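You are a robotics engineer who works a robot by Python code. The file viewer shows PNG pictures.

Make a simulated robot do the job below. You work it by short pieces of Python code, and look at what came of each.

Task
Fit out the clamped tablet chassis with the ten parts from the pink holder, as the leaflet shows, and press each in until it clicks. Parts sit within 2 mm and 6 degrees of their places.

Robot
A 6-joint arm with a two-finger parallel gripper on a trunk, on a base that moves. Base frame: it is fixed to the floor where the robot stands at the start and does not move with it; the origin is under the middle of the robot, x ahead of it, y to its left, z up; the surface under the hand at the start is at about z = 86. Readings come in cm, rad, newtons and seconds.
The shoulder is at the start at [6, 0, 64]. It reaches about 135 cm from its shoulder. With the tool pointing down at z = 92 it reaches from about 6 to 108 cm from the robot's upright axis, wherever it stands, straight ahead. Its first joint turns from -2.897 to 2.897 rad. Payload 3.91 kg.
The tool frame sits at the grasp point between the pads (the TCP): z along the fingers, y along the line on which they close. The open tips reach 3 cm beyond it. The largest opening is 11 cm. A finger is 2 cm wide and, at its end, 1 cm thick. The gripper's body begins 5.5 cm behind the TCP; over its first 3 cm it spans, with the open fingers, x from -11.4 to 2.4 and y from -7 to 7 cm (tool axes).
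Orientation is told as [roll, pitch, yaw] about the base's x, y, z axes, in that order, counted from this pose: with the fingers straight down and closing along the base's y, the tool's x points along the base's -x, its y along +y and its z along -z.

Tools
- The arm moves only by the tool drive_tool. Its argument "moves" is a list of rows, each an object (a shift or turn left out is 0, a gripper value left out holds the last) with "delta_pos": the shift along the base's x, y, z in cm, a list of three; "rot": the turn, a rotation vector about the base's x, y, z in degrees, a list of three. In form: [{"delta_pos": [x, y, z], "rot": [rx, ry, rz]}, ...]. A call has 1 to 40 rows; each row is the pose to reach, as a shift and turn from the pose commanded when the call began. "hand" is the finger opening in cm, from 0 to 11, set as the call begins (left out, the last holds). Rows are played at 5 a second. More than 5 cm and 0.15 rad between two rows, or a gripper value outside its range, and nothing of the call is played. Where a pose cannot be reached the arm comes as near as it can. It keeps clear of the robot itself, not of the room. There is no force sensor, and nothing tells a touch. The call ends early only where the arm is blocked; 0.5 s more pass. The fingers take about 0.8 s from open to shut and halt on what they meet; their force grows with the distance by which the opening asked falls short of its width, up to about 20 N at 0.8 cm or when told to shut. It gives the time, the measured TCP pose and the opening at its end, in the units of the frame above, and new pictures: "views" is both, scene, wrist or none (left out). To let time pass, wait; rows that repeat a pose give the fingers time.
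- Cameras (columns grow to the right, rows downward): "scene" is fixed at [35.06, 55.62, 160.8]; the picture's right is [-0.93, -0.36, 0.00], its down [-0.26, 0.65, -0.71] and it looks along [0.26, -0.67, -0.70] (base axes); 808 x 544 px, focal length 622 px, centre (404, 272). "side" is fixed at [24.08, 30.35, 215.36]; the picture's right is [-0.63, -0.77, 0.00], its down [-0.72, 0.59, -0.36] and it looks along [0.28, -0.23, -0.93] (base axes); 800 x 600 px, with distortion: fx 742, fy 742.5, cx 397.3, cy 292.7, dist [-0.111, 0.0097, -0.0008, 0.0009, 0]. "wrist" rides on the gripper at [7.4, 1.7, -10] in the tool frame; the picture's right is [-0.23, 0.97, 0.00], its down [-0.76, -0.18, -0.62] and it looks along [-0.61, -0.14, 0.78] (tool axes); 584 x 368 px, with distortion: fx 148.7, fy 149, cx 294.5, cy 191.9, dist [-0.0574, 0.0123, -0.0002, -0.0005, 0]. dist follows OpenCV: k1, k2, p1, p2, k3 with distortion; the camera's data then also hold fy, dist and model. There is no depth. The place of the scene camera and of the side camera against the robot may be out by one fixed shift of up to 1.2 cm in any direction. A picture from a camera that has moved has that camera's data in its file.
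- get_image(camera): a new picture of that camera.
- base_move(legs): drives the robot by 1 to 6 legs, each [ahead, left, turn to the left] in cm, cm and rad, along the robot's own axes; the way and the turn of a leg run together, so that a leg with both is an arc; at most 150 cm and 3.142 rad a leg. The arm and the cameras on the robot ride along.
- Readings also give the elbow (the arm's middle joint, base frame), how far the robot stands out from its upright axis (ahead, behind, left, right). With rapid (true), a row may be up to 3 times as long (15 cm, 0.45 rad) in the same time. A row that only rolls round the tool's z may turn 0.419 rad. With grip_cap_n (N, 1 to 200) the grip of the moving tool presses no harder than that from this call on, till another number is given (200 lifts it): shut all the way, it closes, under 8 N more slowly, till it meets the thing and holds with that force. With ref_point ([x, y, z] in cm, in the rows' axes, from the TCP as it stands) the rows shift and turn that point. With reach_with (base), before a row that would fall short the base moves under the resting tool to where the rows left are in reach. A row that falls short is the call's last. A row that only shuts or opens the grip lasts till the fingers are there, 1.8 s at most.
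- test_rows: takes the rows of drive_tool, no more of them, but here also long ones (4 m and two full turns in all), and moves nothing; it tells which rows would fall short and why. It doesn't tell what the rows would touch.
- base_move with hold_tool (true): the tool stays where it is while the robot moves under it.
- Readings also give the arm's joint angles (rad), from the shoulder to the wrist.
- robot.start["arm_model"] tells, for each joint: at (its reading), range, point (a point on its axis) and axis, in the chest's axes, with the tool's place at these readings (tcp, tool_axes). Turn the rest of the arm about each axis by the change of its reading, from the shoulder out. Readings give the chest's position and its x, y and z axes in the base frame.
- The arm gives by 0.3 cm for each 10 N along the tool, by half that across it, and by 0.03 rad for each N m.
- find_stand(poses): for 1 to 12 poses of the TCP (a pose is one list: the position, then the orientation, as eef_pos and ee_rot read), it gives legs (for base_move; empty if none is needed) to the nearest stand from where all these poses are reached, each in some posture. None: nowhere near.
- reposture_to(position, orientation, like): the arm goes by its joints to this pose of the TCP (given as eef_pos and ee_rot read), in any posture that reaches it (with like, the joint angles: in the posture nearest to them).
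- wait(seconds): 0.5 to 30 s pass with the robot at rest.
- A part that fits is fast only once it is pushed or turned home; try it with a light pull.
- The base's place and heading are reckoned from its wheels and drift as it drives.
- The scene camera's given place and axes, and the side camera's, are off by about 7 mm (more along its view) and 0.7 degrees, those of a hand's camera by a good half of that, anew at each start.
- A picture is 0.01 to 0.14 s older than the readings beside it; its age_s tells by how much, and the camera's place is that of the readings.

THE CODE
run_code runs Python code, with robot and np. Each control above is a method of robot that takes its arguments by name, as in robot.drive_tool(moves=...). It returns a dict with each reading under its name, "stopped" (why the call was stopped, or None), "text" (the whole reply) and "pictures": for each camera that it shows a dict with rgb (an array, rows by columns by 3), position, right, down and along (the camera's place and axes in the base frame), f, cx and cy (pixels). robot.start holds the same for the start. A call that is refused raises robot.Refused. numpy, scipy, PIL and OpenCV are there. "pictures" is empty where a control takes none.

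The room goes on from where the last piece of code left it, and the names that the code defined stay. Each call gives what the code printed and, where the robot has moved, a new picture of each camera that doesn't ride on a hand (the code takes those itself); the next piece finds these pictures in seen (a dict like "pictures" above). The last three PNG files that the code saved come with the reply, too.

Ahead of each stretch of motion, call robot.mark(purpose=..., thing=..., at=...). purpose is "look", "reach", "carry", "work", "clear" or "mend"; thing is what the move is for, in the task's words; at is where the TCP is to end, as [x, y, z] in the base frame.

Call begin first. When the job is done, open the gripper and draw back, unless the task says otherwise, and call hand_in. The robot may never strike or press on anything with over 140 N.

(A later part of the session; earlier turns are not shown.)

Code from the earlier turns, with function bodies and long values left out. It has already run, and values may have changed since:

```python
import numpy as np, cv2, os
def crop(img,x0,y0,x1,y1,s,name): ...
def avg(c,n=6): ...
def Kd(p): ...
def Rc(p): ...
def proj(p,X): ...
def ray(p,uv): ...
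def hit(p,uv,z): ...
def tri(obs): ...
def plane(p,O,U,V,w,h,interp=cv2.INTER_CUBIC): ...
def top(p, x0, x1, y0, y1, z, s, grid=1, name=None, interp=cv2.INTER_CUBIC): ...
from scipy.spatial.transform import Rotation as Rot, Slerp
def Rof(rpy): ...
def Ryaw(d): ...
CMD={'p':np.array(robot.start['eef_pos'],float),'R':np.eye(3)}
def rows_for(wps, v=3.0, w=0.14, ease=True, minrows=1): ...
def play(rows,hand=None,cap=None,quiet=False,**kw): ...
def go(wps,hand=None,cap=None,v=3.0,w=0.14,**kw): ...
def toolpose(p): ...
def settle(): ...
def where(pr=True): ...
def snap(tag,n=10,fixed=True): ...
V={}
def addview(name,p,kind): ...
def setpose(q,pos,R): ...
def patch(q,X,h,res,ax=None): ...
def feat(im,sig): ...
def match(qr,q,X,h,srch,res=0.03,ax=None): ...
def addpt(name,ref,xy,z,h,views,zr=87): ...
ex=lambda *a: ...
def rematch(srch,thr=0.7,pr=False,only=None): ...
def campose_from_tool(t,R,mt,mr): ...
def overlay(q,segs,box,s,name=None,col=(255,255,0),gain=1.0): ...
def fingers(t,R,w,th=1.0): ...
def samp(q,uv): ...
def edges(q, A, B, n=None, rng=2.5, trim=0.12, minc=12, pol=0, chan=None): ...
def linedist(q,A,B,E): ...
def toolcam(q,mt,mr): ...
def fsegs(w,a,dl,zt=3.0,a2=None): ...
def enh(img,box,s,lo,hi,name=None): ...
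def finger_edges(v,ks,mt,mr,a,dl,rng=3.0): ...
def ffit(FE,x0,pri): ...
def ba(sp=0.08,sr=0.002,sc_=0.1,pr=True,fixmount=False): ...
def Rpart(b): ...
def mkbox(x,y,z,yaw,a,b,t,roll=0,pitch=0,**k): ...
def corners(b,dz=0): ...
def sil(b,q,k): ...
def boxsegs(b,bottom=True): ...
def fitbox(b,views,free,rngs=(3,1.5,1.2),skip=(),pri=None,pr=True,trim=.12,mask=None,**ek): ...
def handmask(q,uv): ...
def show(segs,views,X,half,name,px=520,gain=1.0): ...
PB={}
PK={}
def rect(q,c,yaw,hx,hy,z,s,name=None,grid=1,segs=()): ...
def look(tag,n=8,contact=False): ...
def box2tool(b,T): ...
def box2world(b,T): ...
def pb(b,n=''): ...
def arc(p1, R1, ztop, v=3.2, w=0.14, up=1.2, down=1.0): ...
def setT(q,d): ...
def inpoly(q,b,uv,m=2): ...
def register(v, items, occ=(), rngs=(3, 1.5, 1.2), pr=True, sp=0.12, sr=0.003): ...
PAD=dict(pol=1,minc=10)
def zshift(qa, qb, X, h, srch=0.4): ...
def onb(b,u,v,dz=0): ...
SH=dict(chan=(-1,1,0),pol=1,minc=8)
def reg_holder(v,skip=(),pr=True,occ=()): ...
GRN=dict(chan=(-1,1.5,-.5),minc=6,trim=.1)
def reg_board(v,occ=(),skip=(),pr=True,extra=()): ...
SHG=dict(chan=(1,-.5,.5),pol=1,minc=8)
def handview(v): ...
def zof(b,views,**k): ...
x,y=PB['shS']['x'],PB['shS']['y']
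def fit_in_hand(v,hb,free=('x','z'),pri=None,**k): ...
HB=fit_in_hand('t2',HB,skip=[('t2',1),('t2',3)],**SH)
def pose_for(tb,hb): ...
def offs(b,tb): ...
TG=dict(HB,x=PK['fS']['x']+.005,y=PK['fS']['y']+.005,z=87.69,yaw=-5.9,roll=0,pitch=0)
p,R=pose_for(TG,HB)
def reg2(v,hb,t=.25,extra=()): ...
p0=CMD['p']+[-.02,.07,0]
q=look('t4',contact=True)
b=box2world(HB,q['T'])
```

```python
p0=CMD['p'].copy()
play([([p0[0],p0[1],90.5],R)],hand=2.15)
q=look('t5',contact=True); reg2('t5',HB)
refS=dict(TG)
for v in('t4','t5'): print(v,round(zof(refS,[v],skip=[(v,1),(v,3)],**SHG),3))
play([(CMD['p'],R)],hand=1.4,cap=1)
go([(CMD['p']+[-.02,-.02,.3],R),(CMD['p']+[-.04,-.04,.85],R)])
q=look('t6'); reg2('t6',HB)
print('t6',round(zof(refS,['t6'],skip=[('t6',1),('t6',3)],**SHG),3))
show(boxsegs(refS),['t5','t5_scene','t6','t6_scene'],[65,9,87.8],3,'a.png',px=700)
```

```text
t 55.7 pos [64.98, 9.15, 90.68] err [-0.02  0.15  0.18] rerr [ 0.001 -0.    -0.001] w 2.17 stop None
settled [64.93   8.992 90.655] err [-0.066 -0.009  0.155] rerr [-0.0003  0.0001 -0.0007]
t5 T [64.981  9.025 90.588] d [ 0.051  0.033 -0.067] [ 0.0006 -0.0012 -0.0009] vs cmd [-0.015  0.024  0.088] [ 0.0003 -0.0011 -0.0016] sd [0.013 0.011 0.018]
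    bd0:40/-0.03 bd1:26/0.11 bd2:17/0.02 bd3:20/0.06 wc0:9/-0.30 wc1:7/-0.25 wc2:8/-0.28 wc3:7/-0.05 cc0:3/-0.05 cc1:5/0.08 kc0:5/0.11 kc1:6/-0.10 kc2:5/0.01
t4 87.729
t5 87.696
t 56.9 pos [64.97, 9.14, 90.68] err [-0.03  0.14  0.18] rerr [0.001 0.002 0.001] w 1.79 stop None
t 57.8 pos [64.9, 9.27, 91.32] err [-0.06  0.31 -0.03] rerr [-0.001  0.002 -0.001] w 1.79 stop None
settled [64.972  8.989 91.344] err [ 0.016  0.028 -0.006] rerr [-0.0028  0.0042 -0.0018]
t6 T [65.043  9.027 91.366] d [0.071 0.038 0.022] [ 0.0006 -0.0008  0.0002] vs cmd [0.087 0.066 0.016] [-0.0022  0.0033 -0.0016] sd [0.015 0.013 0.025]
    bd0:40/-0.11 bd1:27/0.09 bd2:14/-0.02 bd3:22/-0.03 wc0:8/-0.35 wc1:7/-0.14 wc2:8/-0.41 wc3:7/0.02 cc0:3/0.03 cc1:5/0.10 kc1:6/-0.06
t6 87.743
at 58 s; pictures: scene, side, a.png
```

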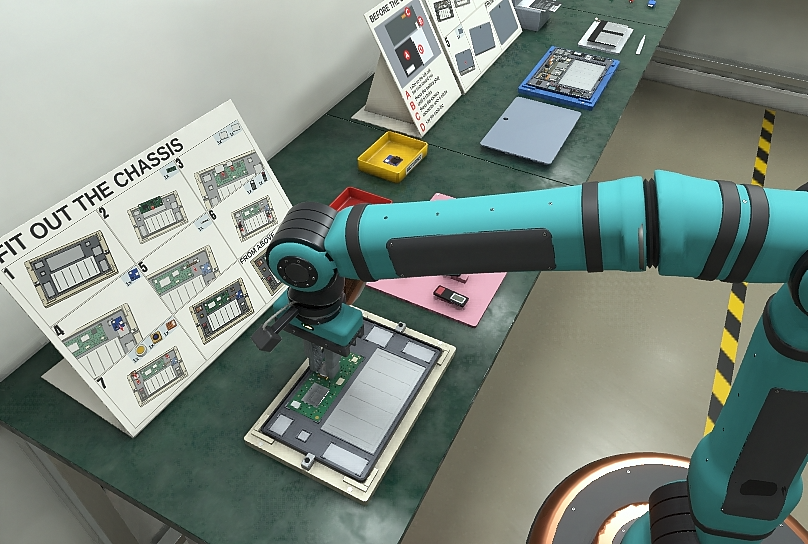

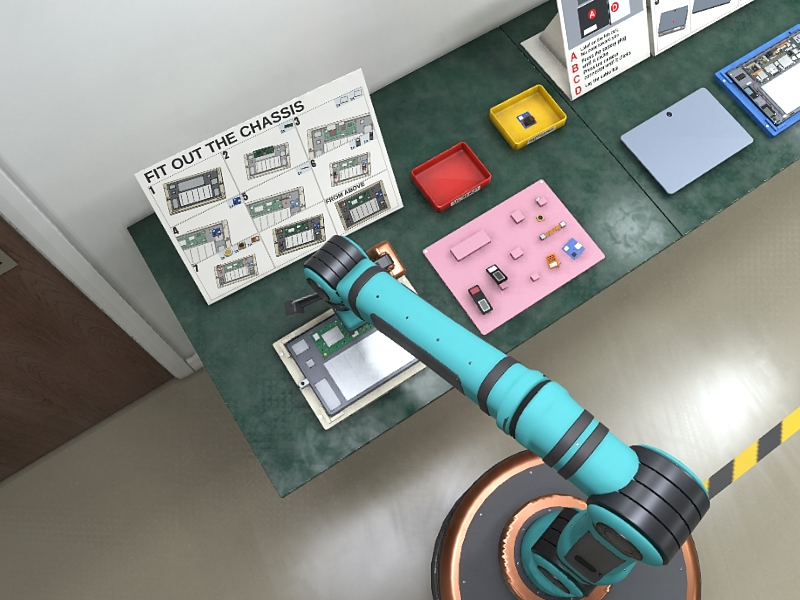

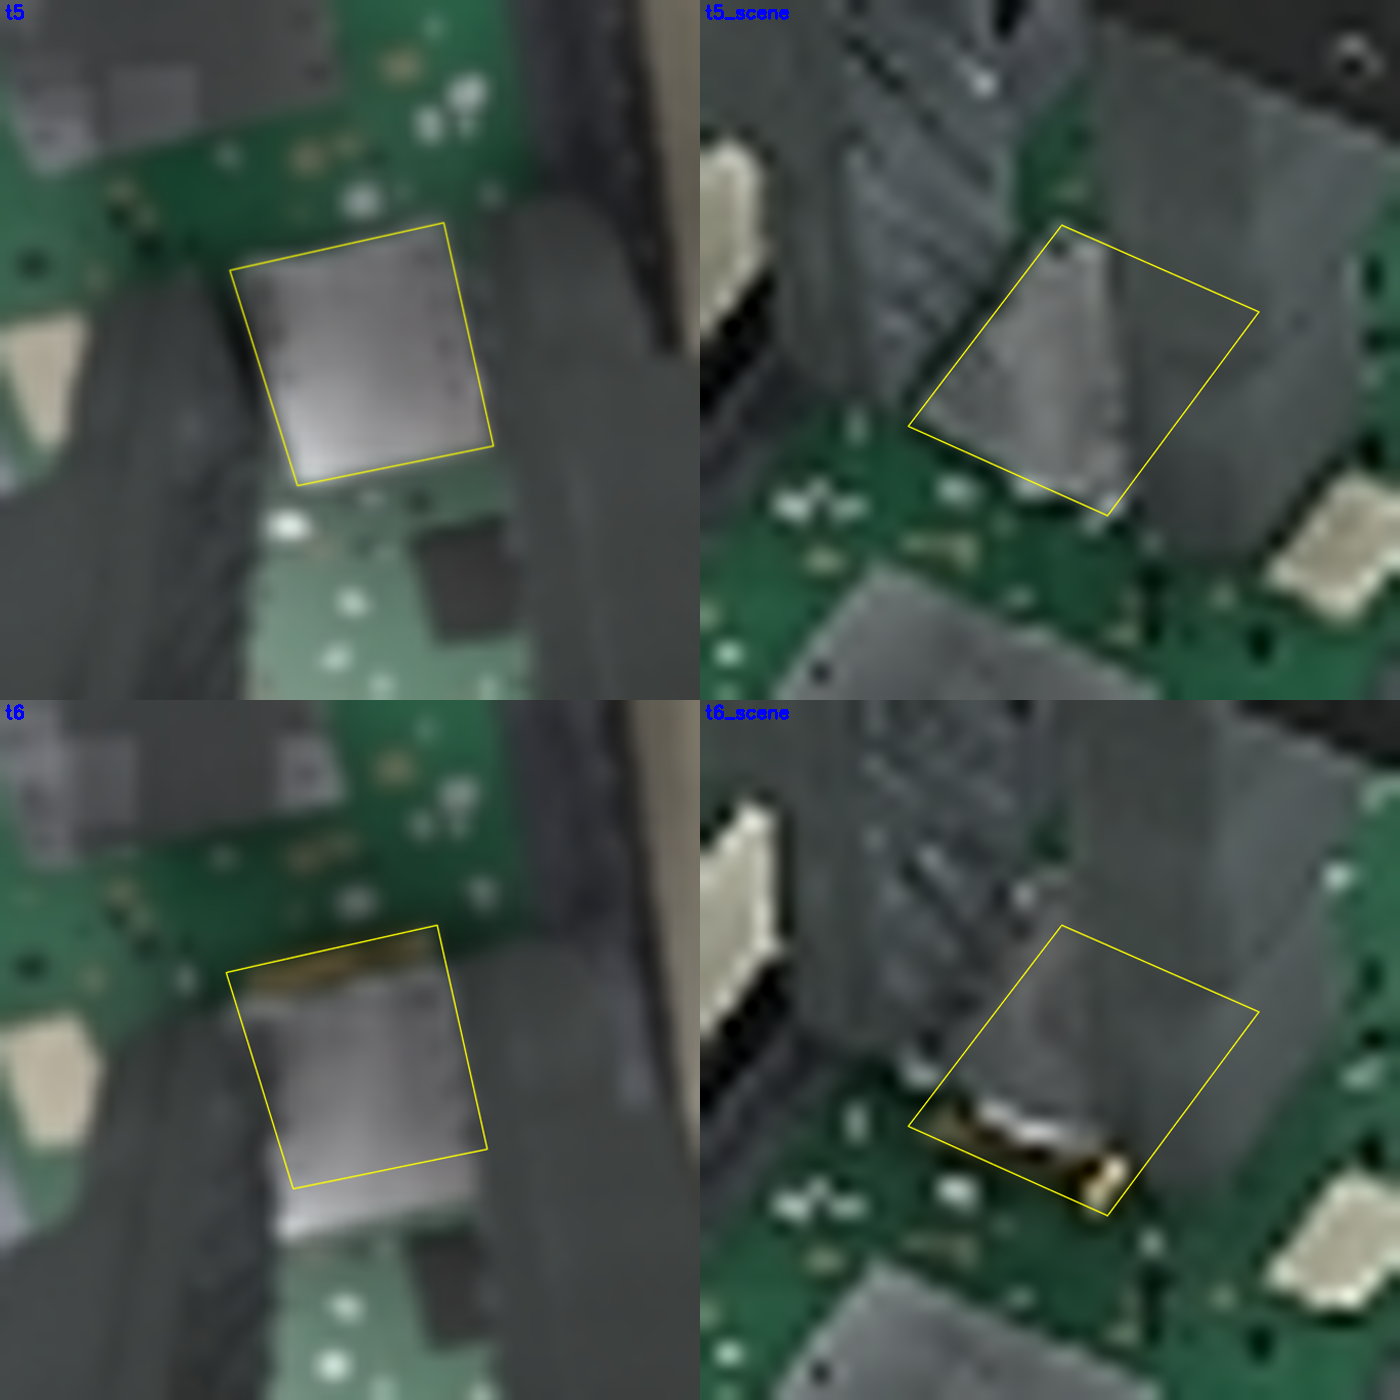

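```python
HB.update(x=.075,z=-2.9); HB=fit_in_hand('t6',HB,skip=[('t6',1),('t6',3)],**SHG)
b=box2world(HB,q['T']); e,r=offs(b,TG)
p0=CMD['p']+[e[0]+.07,e[1]+.04,0]
play([(np.r_[p0[:2],91.1],R),(np.r_[p0[:2],90.85],R)],hand=0,cap=15)
q=look('t7'); reg2('t7',HB); e,r=offs(box2world(HB,q['T']),TG)
p0=CMD['p']+[e[0],e[1],0]
play([(p0+[0,0,-.1],R),(p0+[0,0,-.4],R),(p0+[0,0,-.75],R),(p0+[0,0,-1.05],R)])
q=look('t8',contact=True); reg2('t8',HB); e,r=offs(box2world(HB,q['T']),TG)
h=fit_in_hand('t8',HB,skip=[('t8',1),('t8',3)],**SHG)
print('t8',round(zof(refS,['t8'],skip=[('t8',1),('t8',3)],**SHG),3))
show(boxsegs(refS),['t8','t8_scene'],[65,9,87.8],3,'a.png',px=700)
```

```text
x=0.105±0.019 z=-2.895±0.029
    t60:12/0.11 t62:10/0.08
to go [-0.041 -0.005 -0.781] deg [ 0.13 -0.19  0.09]
t 58.7 pos [64.85, 9.19, 90.97] err [-0.13  0.19  0.12] rerr [-0.003  0.003 -0.001] w 1.76 stop None
settled [64.814  8.963 90.958] err [-0.171 -0.033  0.108] rerr [-0.0015  0.0059 -0.0017]
t7 T [65.03   8.996 90.878] d [ 0.216  0.033 -0.08 ] [ 0.0004 -0.0015  0.0002] vs cmd [0.045 0.    0.028] [-0.0011  0.0044 -0.0016] sd [0.014 0.012 0.021]
    bd0:40/-0.06 bd1:26/0.14 bd2:14/0.10 bd3:21/0.03 wc0:8/-0.32 wc1:7/-0.08 wc2:8/-0.35 wc3:7/-0.01 cc0:4/-0.04 cc1:5/0.11 kc0:3/0.14 kc1:6/-0.03
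to go [-0.024  0.023 -0.293] deg [ 0.06 -0.25  0.09]
t 59.7 pos [64.89, 9.19, 90.79] err [-0.07  0.17  0.99] rerr [ 0.     0.    -0.001] w 1.76 stop None
settled [64.779  9.071 90.549] err [-0.182  0.053  0.749] rerr [-0.0004  0.0011 -0.0009]
t8 T [64.999  9.02  90.589] d [ 0.22  -0.051  0.04 ] [-0.0003 -0.0014  0.    ] vs cmd [0.038 0.001 0.789] [-0.0007 -0.0003 -0.0009] sd [0.013 0.011 0.018]
    bd0:40/-0.03 bd1:26/0.22 bd2:14/-0.09 bd3:20/-0.00 wc0:9/-0.34 wc1:7/-0.30 wc2:8/-0.24 wc3:7/-0.13 cc0:4/-0.07 cc1:5/-0.02 kc0:3/0.10 kc1:6/-0.06 kc2:3/0.06
to go [-0.007 -0.002 -0.004] deg [0.04 0.02 0.05]
x=0.104±0.019 z=-2.890±0.029
    t80:12/0.17 t82:10/0.06
t8 87.697
at 60 s; pictures: scene, side, a.png
```

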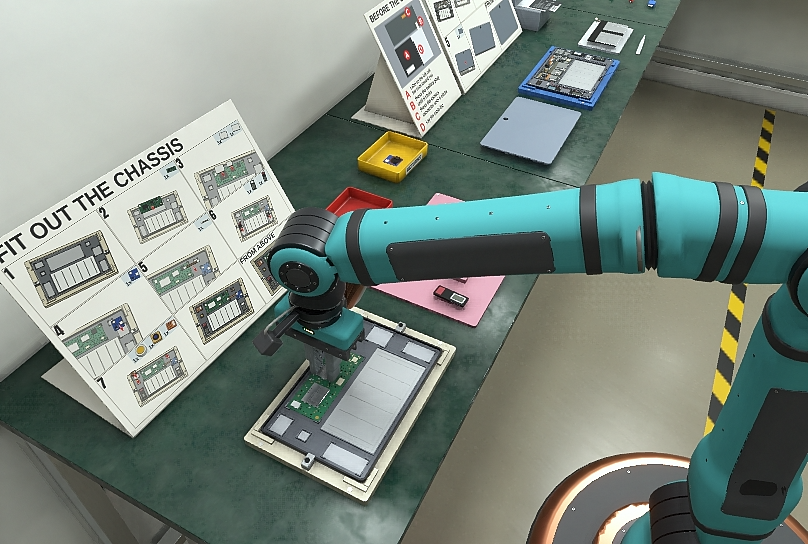

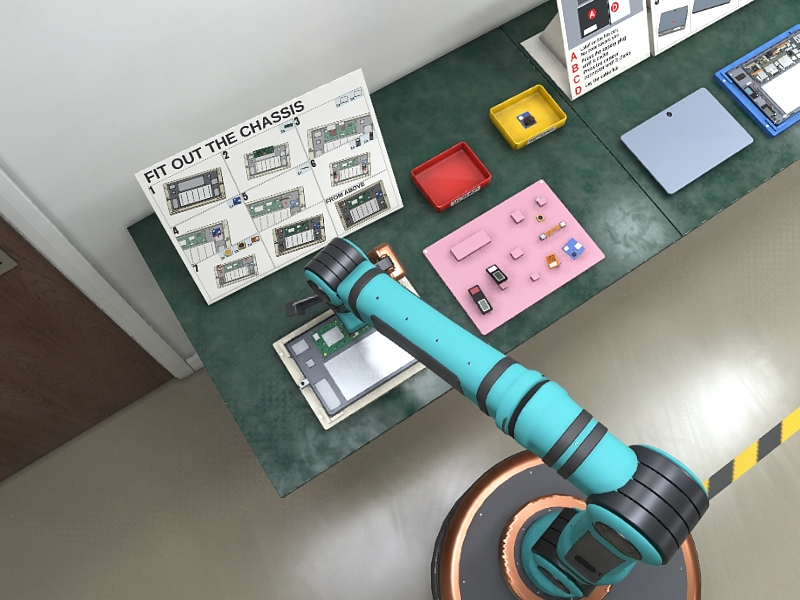

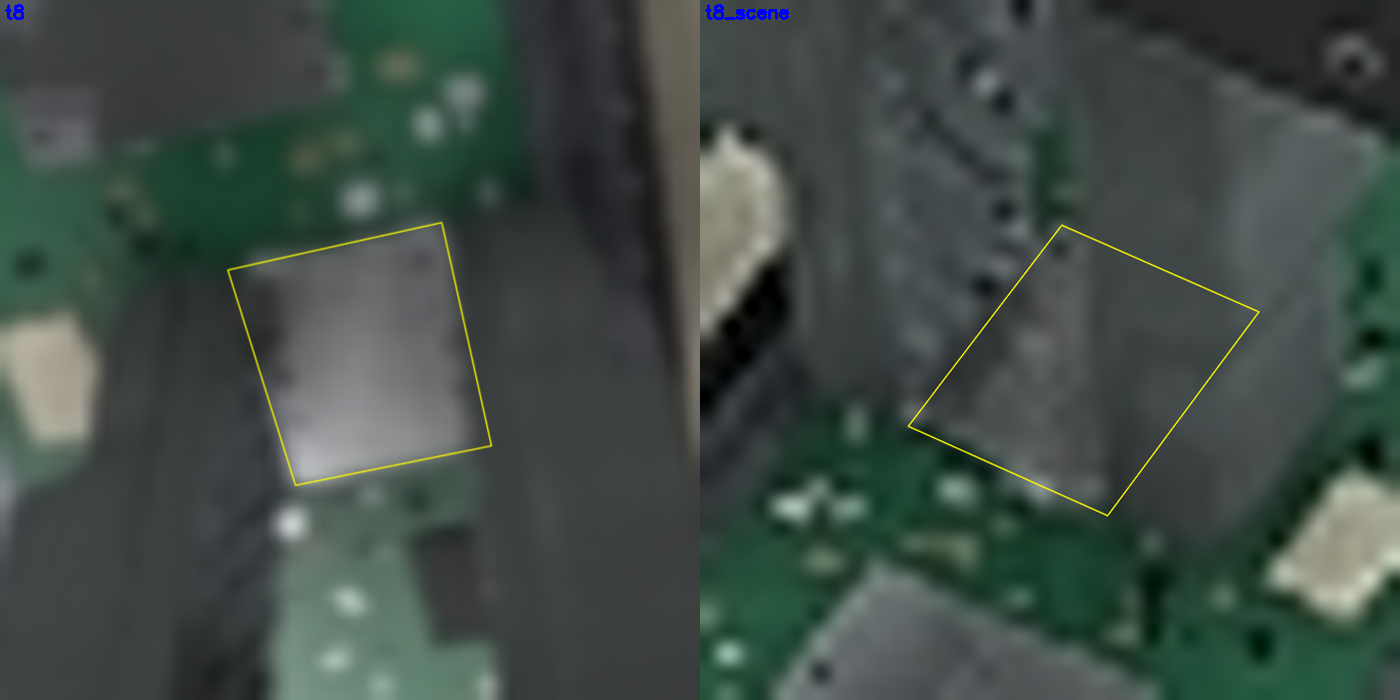

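```python
p0=CMD['p'].copy()
play([([p0[0]-.03,p0[1]-.04,90.64],R)],hand=2.15)
q=look('t9',contact=True); reg2('t9',HB)
print('t9',round(zof(refS,['t9'],skip=[('t9',1),('t9',3)],**SHG),3))
S9=fitbox(refS,['t9'],['x','y','yaw'],**SHG); pb(box2tool(S9,q['T']),'in hand')
```

```text
t 60.4 pos [64.75, 9.09, 90.73] err [-0.18  0.11  0.09] rerr [ 0.     0.002 -0.001] w 2.16 stop None
settled [64.75   8.863 90.659] err [-0.18  -0.116  0.019] rerr [-0.0006  0.0007 -0.0026]
t9 T [64.896  8.968 90.666] d [0.146 0.105 0.007] [ 0.0014 -0.0012  0.0025] vs cmd [-0.034 -0.01   0.026] [ 0.0007 -0.0005 -0.0002] sd [0.013 0.011 0.018]
    bd0:40/-0.04 bd1:26/0.12 bd2:18/0.06 bd3:20/0.03 wc0:9/-0.25 wc1:7/-0.13 wc2:8/-0.23 wc3:7/-0.04 cc0:3/0.23 cc1:4/0.19 kc0:5/0.05 kc1:6/-0.09 kc2:4/0.03
t9 87.715
x=64.986±0.010 y=8.899±0.010 yaw=-6.085±0.870
    t90:12/0.18 t91:13/-0.01 t92:11/0.10
in hand x=0.061 y=0.095 z=-2.976 yaw=89.824 roll=-0.045 pitch=0.025 a=1.824 b=2.212 t=0.000
at 60 s; pictures: scene, side
```

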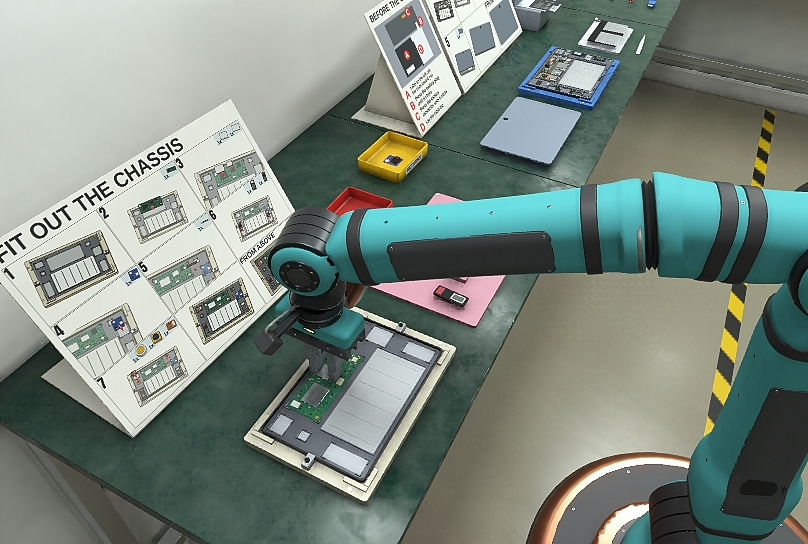

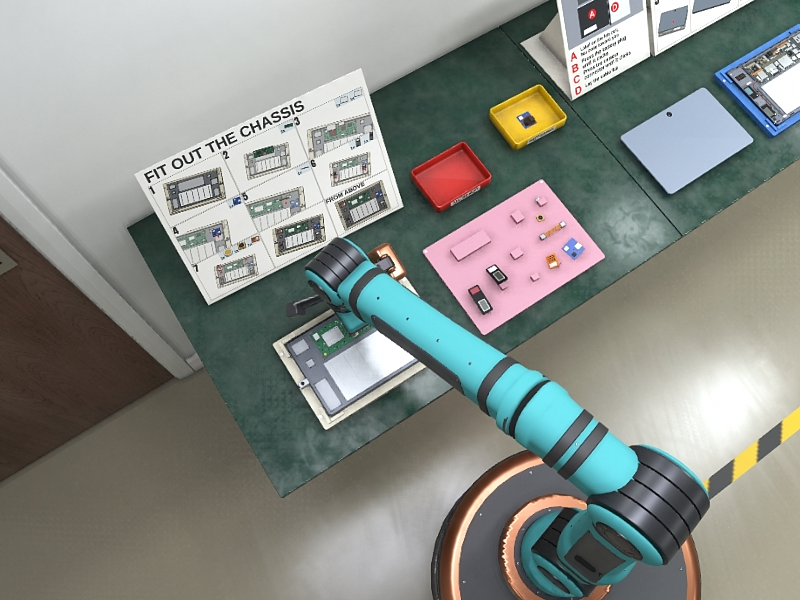

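```python
play([(CMD['p']+[.06,0,-.02],R)],hand=1.45,cap=1)
q=look('t10',contact=True); reg2('t10',HB)
go([(CMD['p']+[-.02,-.01,.25],R),(CMD['p']+[-.04,-.02,.8],R)])
q=look('t11'); reg2('t11',HB)
print('t11',round(zof(refS,['t11'],skip=[('t11',1),('t11',3)],**SHG),3))
show(boxsegs(refS),['t10','t10_scene','t11','t11_scene'],[65,9,87.8],3,'a.png',px=700)
```

```text
t 61.4 pos [64.97, 9.09, 90.7] err [-0.02  0.11  0.08] rerr [-0.003  0.003 -0.002] w 1.78 stop None
settled [64.973  8.907 90.693] err [-0.018 -0.072  0.073] rerr [-0.0024  0.0052 -0.003 ]
t10 T [65.004  8.969 90.645] d [ 0.031  0.062 -0.048] [ 0.001  -0.0014  0.0022] vs cmd [ 0.014 -0.01   0.025] [-0.0014  0.0037 -0.0008] sd [0.013 0.011 0.02 ]
    bd0:40/-0.04 bd1:26/0.16 bd2:14/0.11 bd3:20/-0.06 wc0:9/-0.38 wc1:7/-0.18 wc2:8/-0.35 wc3:7/0.02 cc0:4/0.02 cc1:5/0.14 kc0:3/0.16 kc1:6/-0.08
t 62.3 pos [65.01, 9.12, 91.66] err [0.06 0.16 0.24] rerr [-0.003  0.003 -0.002] w 1.79 stop None
settled [64.799  8.871 91.513] err [-0.151 -0.087  0.093] rerr [-0.003   0.0033 -0.0033]
t11 T [65.021  8.974 91.362] d [ 0.222  0.103 -0.15 ] [-0.0008  0.0006  0.0026] vs cmd [ 0.071  0.015 -0.058] [-0.0038  0.0039 -0.0007] sd [0.02  0.014 0.066]
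    bd0:38/0.62 bd1:8/-0.61 bd3:22/0.53 wc0:8/-0.09 wc1:7/0.64 wc2:8/0.36 wc3:7/0.05 kc1:3/0.75
t11 87.369
at 62 s; pictures: scene, side, a.png
```

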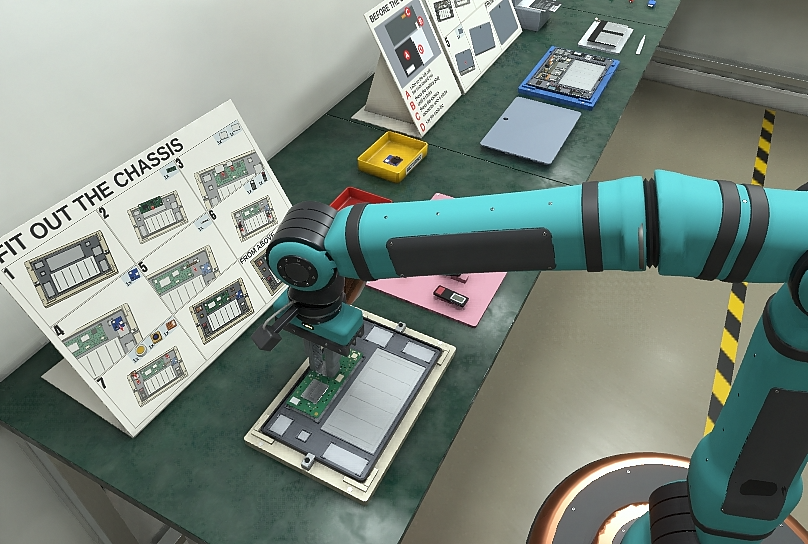

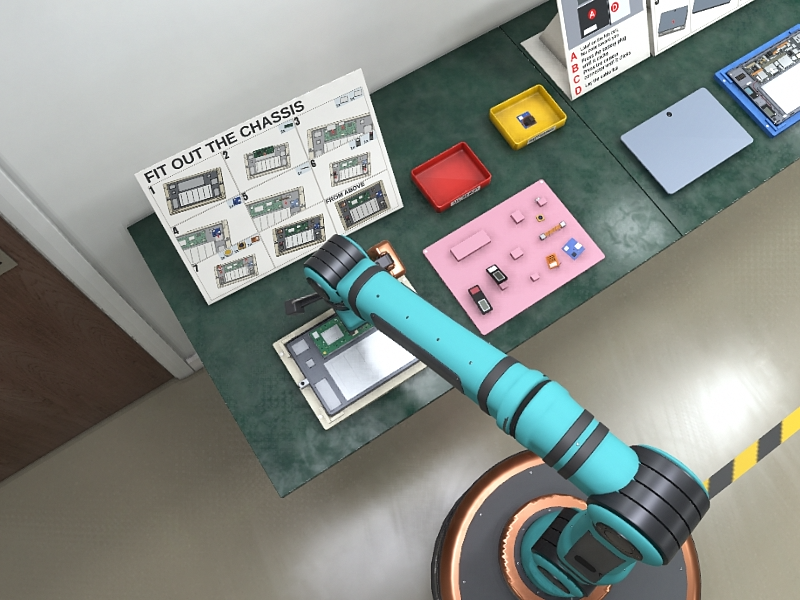

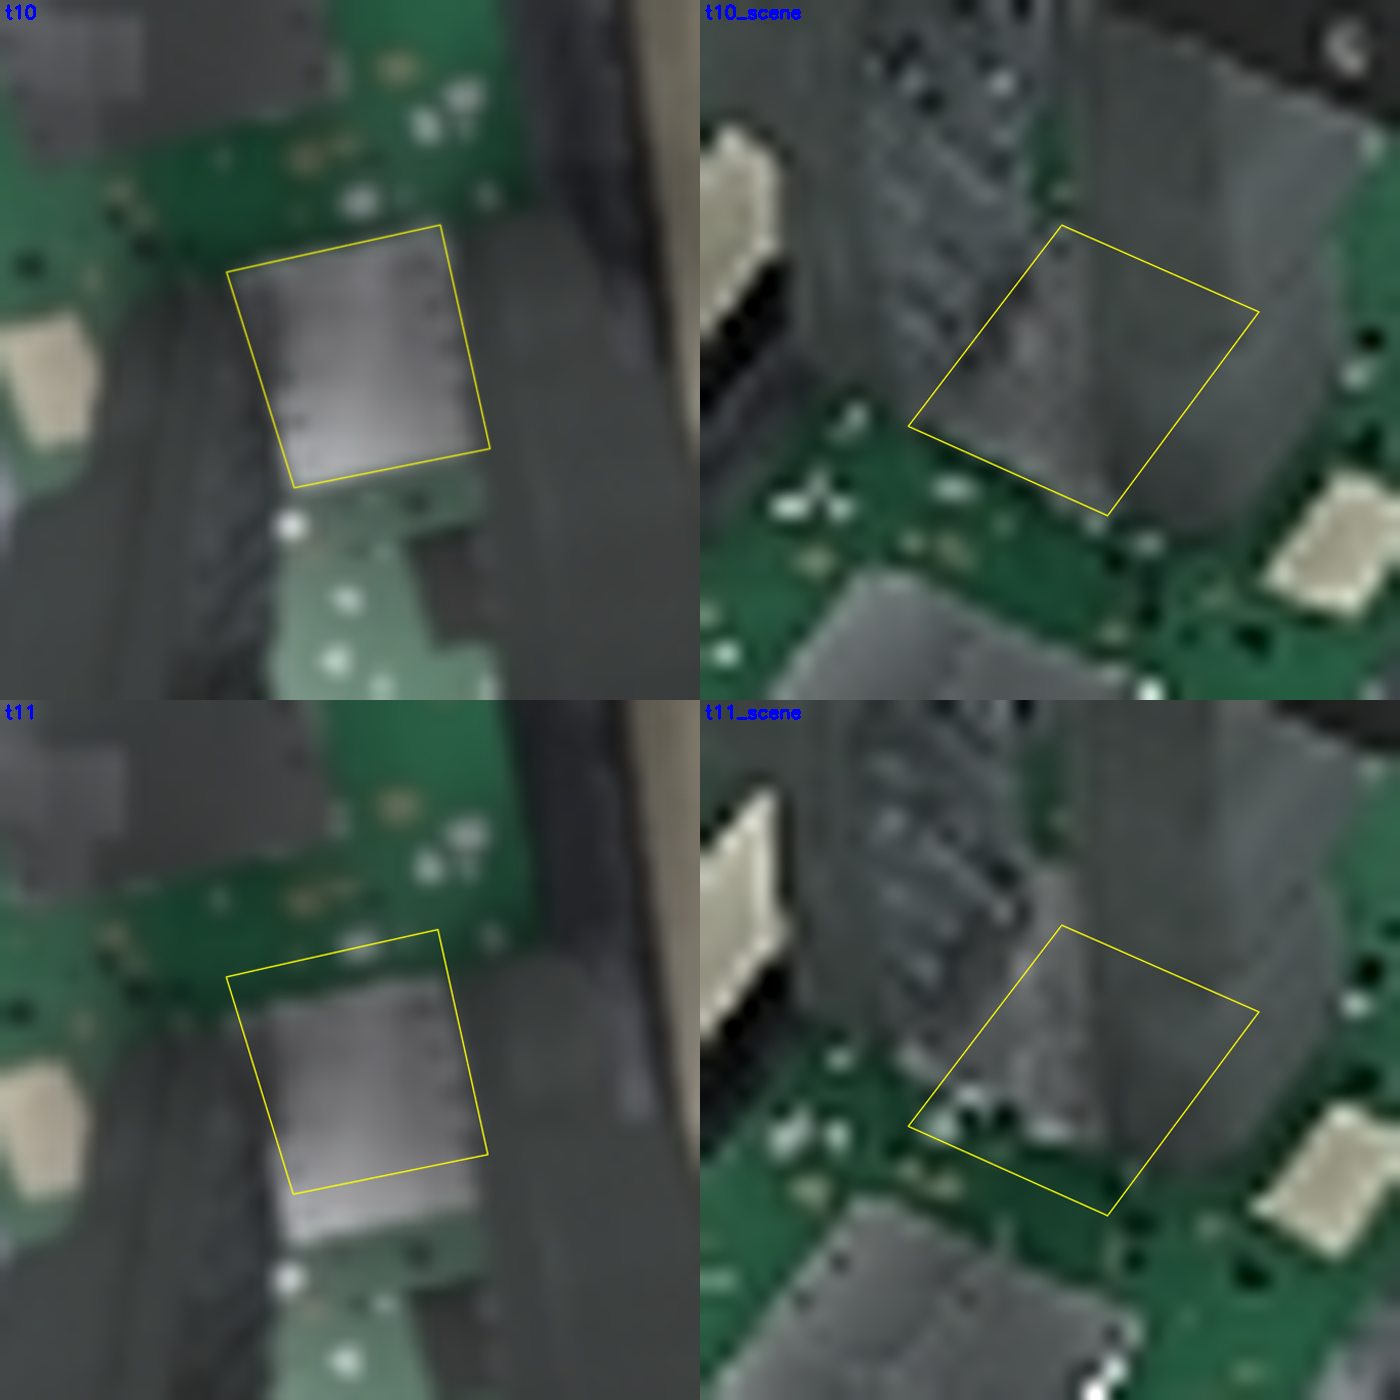

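```python
B=PB['board']
tags=['b7','b80','b81','b9','s1','s3','s4','s5','s6','s7','s8','s9','s10','s11','s12','s13','s14','s15','s16','s17','t1','t2','t3','t4','t5','t6','t7','t8','t9','t10','t11']
def shift(qa,qb,X,h,srch=.35):
    uv,c=match(qa,qb,np.array(X,float),h,srch,res=.02)
    if uv is None: return '   None            '
    d=hit(qa,uv,X[2])[0]-X; return f'{d[0]:6.3f} {d[1]:6.3f} ({c:.2f})'
for t in tags:
    print(t.ljust(4),'|'.join(shift(V['s1_scene'],V[t+'_scene'],onb(B,*uv),h) for uv,h in[((1.6,5.36,.15),.75),((-2.1,5.65,0),.42),((-1.82,-.81,.15),.75),((-1.62,-5.2,.13),.6)]))
```

```text
b7    0.035 -0.058 (0.96)| 0.031 -0.058 (0.94)| 0.120  0.044 (0.50)|-0.041 -0.027 (0.59)
b80  -0.014 -0.004 (0.98)| 0.005 -0.006 (0.98)|-0.087 -0.070 (0.47)|   None            
b81  -0.023 -0.001 (0.98)| 0.002  0.002 (0.99)|-0.082 -0.075 (0.46)|   None            
b9   -0.015 -0.000 (0.99)| 0.003  0.003 (0.99)|-0.001  0.011 (0.99)| 0.001  0.002 (0.96)
s1   -0.000  0.000 (1.00)| 0.000 -0.000 (1.00)| 0.000  0.000 (1.00)|-0.000 -0.000 (1.00)
s3   -0.003 -0.000 (1.00)| 0.001 -0.001 (1.00)| 0.000  0.000 (1.00)| 0.004 -0.002 (0.98)
s4   -0.012  0.032 (0.97)| 0.001 -0.002 (0.98)|-0.035 -0.012 (0.96)|-0.081  0.013 (0.72)
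s5   -0.025  0.031 (0.96)| 0.002  0.002 (0.98)|-0.126 -0.051 (0.60)|   None            
s6   -0.025  0.026 (0.97)| 0.003 -0.001 (0.98)|-0.102 -0.043 (0.70)|-0.075 -0.026 (0.41)
s7   -0.032  0.035 (0.96)|-0.002 -0.005 (0.98)|-0.101 -0.048 (0.67)|   None            
s8   -0.011  0.030 (0.97)| 0.000 -0.001 (0.98)|-0.044 -0.006 (0.95)|-0.096  0.014 (0.66)
s9   -0.024  0.030 (0.97)|-0.001 -0.002 (0.97)|-0.094 -0.043 (0.70)|-0.080 -0.020 (0.44)
s10  -0.022  0.025 (0.97)| 0.001 -0.000 (0.97)|-0.094 -0.048 (0.70)|-0.087 -0.034 (0.43)
s11  -0.027  0.029 (0.96)| 0.003  0.002 (0.98)|-0.097 -0.034 (0.74)|-0.072 -0.007 (0.45)
s12  -0.025  0.023 (0.97)| 0.004 -0.002 (0.97)|-0.119 -0.048 (0.62)|   None            
s13  -0.012  0.032 (0.97)|-0.001 -0.001 (0.98)|-0.012 -0.012 (0.97)|-0.052  0.002 (0.85)
s14  -0.025  0.027 (0.97)| 0.000 -0.001 (0.98)|-0.196 -0.031 (0.71)|   None            
s15  -0.031  0.027 (0.97)|-0.001 -0.000 (0.97)|-0.131 -0.058 (0.58)|   None            
s16  -0.025  0.023 (0.97)| 0.001 -0.001 (0.97)|-0.118 -0.048 (0.61)|   None            
s17  -0.028  0.022 (0.97)| 0.000 -0.001 (0.98)|-0.054 -0.009 (0.93)|-0.101  0.023 (0.60)
t1   -0.002 -0.001 (1.00)| 0.002 -0.001 (1.00)|-0.003  0.000 (1.00)| 0.004 -0.002 (0.98)
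t2   -0.002 -0.001 (1.00)| 0.002 -0.000 (1.00)|-0.003  0.000 (1.00)| 0.005 -0.002 (0.98)
t3   -0.002  0.011 (0.98)| 0.004  0.000 (0.98)|-0.021 -0.002 (0.98)|-0.000 -0.006 (0.97)
t4   -0.003  0.008 (0.98)| 0.004 -0.004 (0.98)|-0.026  0.012 (0.97)| 0.001 -0.006 (0.97)
t5   -0.004  0.010 (0.98)| 0.002 -0.000 (0.98)|-0.035  0.014 (0.95)|-0.002 -0.005 (0.97)
t6   -0.002  0.010 (0.98)| 0.003  0.001 (0.98)|-0.016 -0.004 (0.98)|-0.001 -0.006 (0.97)
t7   -0.002  0.010 (0.98)| 0.004  0.001 (0.98)|-0.021 -0.003 (0.98)|-0.001 -0.007 (0.97)
t8   -0.002  0.003 (0.99)| 0.007 -0.001 (0.98)|-0.028  0.014 (0.97)|-0.006 -0.003 (0.96)
t9    0.031 -0.018 (0.97)| 0.020 -0.008 (0.97)|-0.027  0.007 (0.94)| 0.004 -0.009 (0.96)
t10   0.044  0.025 (0.97)| 0.037  0.016 (0.97)| 0.004  0.027 (0.96)| 0.020  0.017 (0.94)
t11     None            |   None            |   None            |   None
at 62 s; pictures: none, as the robot has not moved
```

```python
BSEAT=dict(PB['board'])
PADS=[(n,PK[n],PAD) for n in('sim','coin','spL','bay')]
# pads as seen from a board-registered view, so that both sets of landmarks agree
for v in('b9','t4','t6','t7'):
    d0=V[v]['d'].copy(); T0=V[v]['T'][0].copy()
    register(v,PADS,occ=[BSEAT],pr=False); print(v,(V[v]['T'][0]-T0).round(3),(V[v]['d'][3:]-d0[3:]).round(4)); setT(V[v],d0)
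q=V['t11']; setT(q,np.r_[(q['cmd'][0]-q['tcp'])*.7,0,0,0])
lift=dict(BSEAT,z=BSEAT['z']+.8)
register('t11',PADS,occ=[lift])
b=fitbox(lift,['t11','t11_scene'],['x','y','z','yaw','roll','pitch'],pri={'roll':2,'pitch':2},skip=[('t11_scene',2)],**GRN)
offs(b,BSEAT)
show(boxsegs(b)+[(s,(255,0,0)) for s in boxsegs(BSEAT)],['t11','t11_scene'],[64.3,10,87.8],8,'a.png',px=840)
```

```text
b9 [-0.005  0.01  -0.087] [ 0.0006  0.     -0.0012]
t4 [-0.033  0.018 -0.112] [ 0.0018  0.0005 -0.0022]
t6 [-0.022  0.006 -0.076] [ 0.0028  0.001  -0.0017]
t7 [-0.035  0.007 -0.099] [ 0.0029  0.0004 -0.0021]
t11 T [65.005  8.96  91.415] d [ 0.206  0.089 -0.098] [ 0.0026  0.0001 -0.0009] vs cmd [ 0.055  0.002 -0.005] [-0.0003  0.0035 -0.0042] sd [0.015 0.011 0.028]
    sim1:13/0.03 sim2:8/-0.06 sim3:23/-0.02 coin0:9/0.35 coin1:12/-0.47 coin2:8/0.23 coin3:12/-0.07 spL0:36/-0.37 spL1:25/-0.03 spL2:31/-0.45 spL3:24/-0.16 bay0:40/-0.16 bay1:40/0.14 bay2:9/-0.11 bay3:25/-0.33
x=64.254±0.011 y=10.195±0.007 z=88.366±0.021 yaw=-6.013±0.188 roll=0.201±0.218 pitch=0.463±0.657
    t110:40/-0.03 t111:26/0.03 t112:15/-0.15 t113:20/-0.06 t11_scene0:23/0.11 t11_scene1:40/-0.08 t11_scene3:24/0.16
to go [-0.033  0.006 -0.906] deg [-0.25 -0.44  0.11]
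Traceback (most recent call last):
  File "code56", line 13, in <module>
    show(boxsegs(b)+[(s,(255,0,0)) for s in boxsegs(BSEAT)],['t11','t11_scene'],[64.3,10,87.8],8,'a.png',px=840)
    ~~~~^^^^^^^^^^^^^^^^^^^^^^^^^^^^^^^^^^^^^^^^^^^^^^^^^^^^^^^^^^^^^^^^^^^^^^^^^^^^^^^^^^^^^^^^^^^^^^^^^^^^^^^^
  File "code17", line 59, in show
    a=overlay(q,segs,(cx-r,cy-r,cx+r,cy+r),s,gain=gain); a=cv2.resize(a,(px,px),interpolation=cv2.INTER_AREA if a.shape[0]>px else cv2.INTER_CUBIC)
  File "code12", line 10, in overlay
    sg=np.array(sg,float)
ValueError: setting an array element with a sequence. The requested array has an inhomogeneous shape after 1 dimensions. The detected shape was (2,) + inhomogeneous part.
at 62 s; pictures: none, as the robot has not moved
```

```python
def red(segs,c=(255,0,0)): return [((s[0] if isinstance(s,tuple) else s),c) for s in segs]
robot.mark(purpose='mend',thing='main board',at=[64.94,8.96,90.8])
go([([64.935,8.96,91.05],R),([64.935,8.96,90.78],R)])
q=look('t12'); register('t12',PADS,occ=[BSEAT])
def bshift(t,ref='s1'):
    print(t.ljust(4),'|'.join(shift(V[ref+'_scene'],V[t+'_scene'],onb(BSEAT,*uv),h) for uv,h in[((1.6,5.36,.15),.75),((-2.1,5.65,0),.42),((-1.82,-.81,.15),.75),((-1.62,-5.2,.13),.6)]))
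bshift('t12'); bshift('b7')
b=fitbox(dict(BSEAT,z=87.6),['t12'],['x','y','z','yaw'],**GRN)
show(boxsegs(b),['t12','t12_scene'],[64.3,10,87.8],8,'a.png',px=840)
```

```text
t 63.0 pos [64.99, 9.08, 90.92] err [0.05 0.12 0.14] rerr [-0.003  0.003 -0.002] w 1.79 stop None
settled [64.874  9.03  90.857] err [-0.061  0.07   0.077] rerr [-0.003   0.0051 -0.0029]
t12 T [64.998  8.942 90.75 ] d [ 0.124 -0.088 -0.107] [ 0.004  -0.0003 -0.0012] vs cmd [ 0.063 -0.018 -0.03 ] [ 0.001   0.0048 -0.0041] sd [0.014 0.011 0.032]
    sim1:21/-0.34 sim2:8/-0.08 sim3:21/-0.19 coin0:9/0.37 coin1:13/-0.46 coin2:9/0.38 coin3:13/-0.05 spL0:38/-0.33 spL1:28/-0.04 spL2:32/-0.59 spL3:26/-0.14 bay0:40/-0.10 bay1:40/0.10 bay3:25/-0.29
t12   0.134 -0.182 (0.96)| 0.143 -0.180 (0.93)| 0.097 -0.206 (0.93)| 0.111 -0.214 (0.90)
b7    0.035 -0.058 (0.96)| 0.031 -0.058 (0.94)| 0.120  0.044 (0.50)|-0.041 -0.027 (0.59)
x=64.217±0.013 y=10.185±0.007 z=87.648±0.019 yaw=-6.065±0.213
    t120:40/-0.03 t121:26/0.15 t122:15/-0.06 t123:20/0.09
at 63 s; pictures: scene, side, a.png
```

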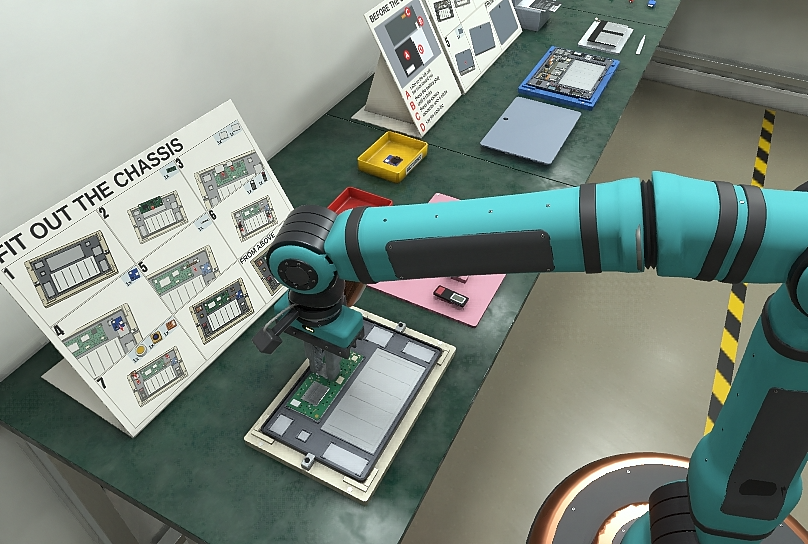

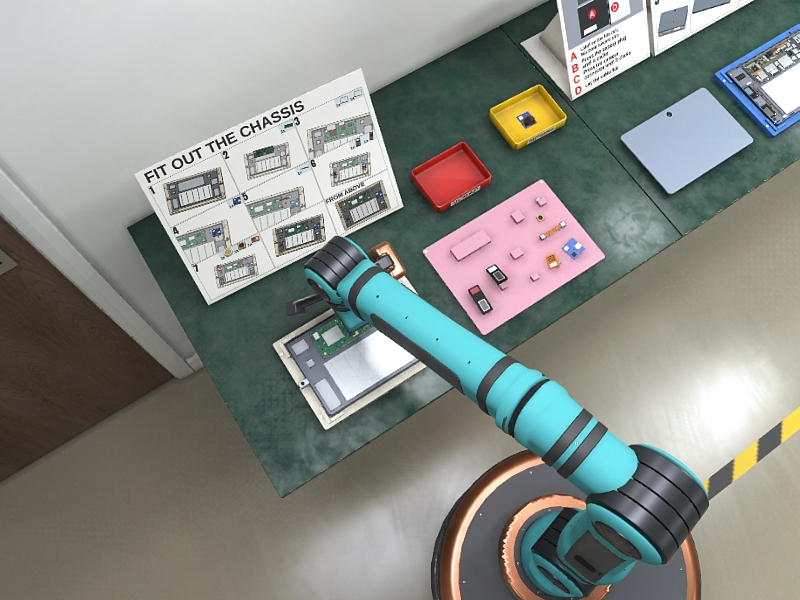

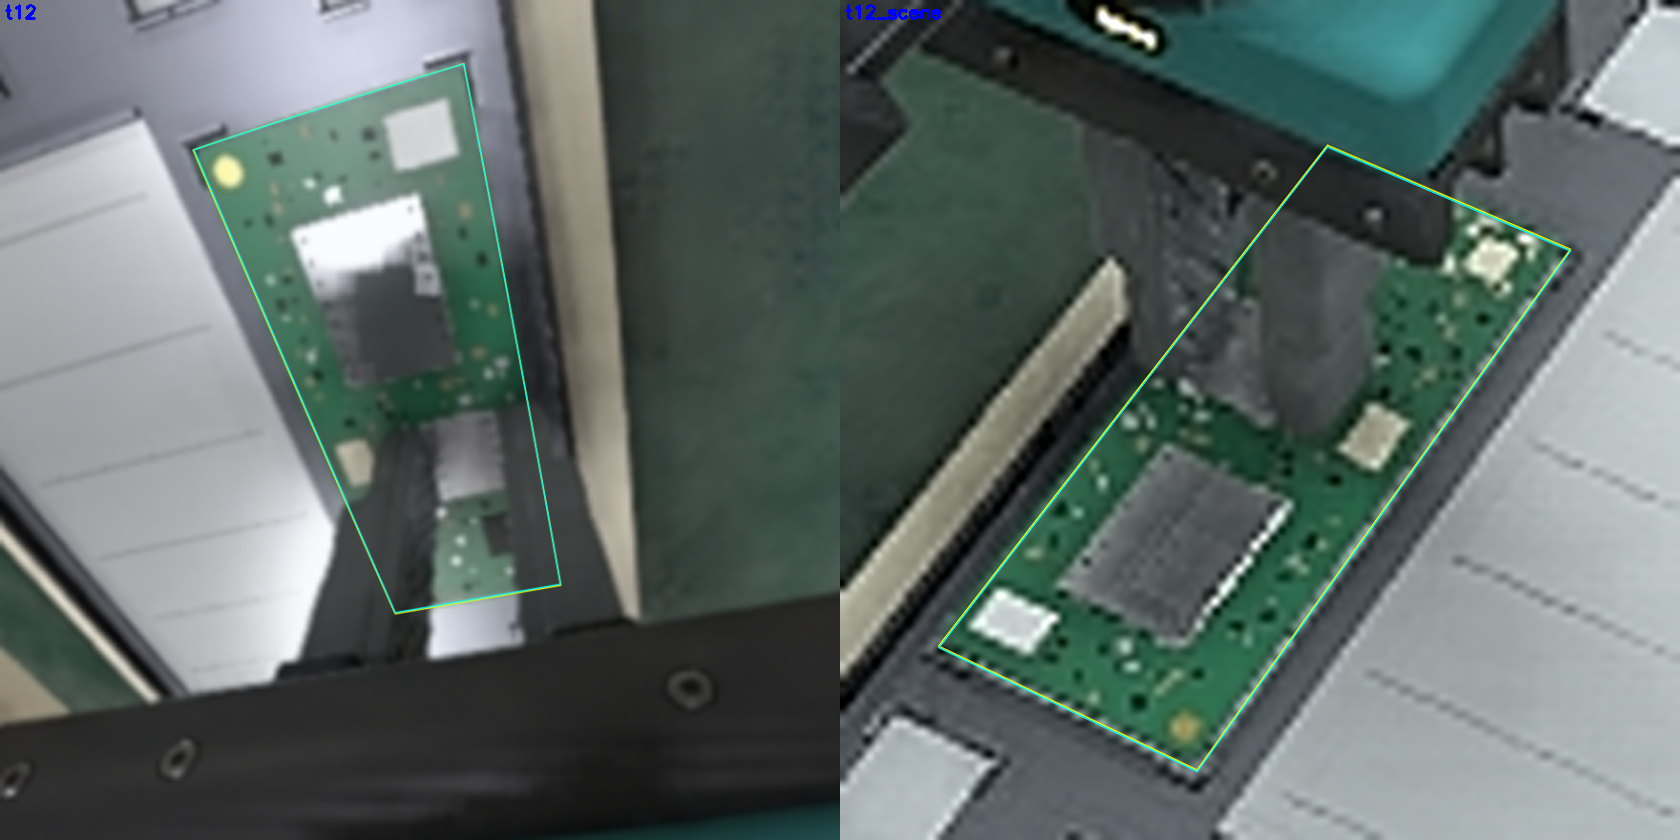

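```python
play([(CMD['p'],R)],hand=2.3,cap=20)
q=look('t13'); register('t13',PADS,occ=[BSEAT],pr=False)
bshift('t13'); bshift('b7')
show([],['t13','t13_scene'],[64.3,10,87.8],8,'a.png',px=840)
```

```text
t 63.5 pos [65.02, 9.07, 90.87] err [0.08 0.11 0.09] rerr [-0.002  0.005 -0.002] w 2.3 stop None
settled [64.978  8.839 90.73 ] err [ 0.043 -0.121 -0.05 ] rerr [-0.0018  0.0056 -0.0016]
t13   0.074 -0.083 (0.96)| 0.081 -0.096 (0.94)| 0.009 -0.057 (0.91)| 0.051 -0.103 (0.87)
b7    0.035 -0.058 (0.96)| 0.031 -0.058 (0.94)| 0.120  0.044 (0.50)|-0.041 -0.027 (0.59)
at 64 s; pictures: scene, side, a.png
```

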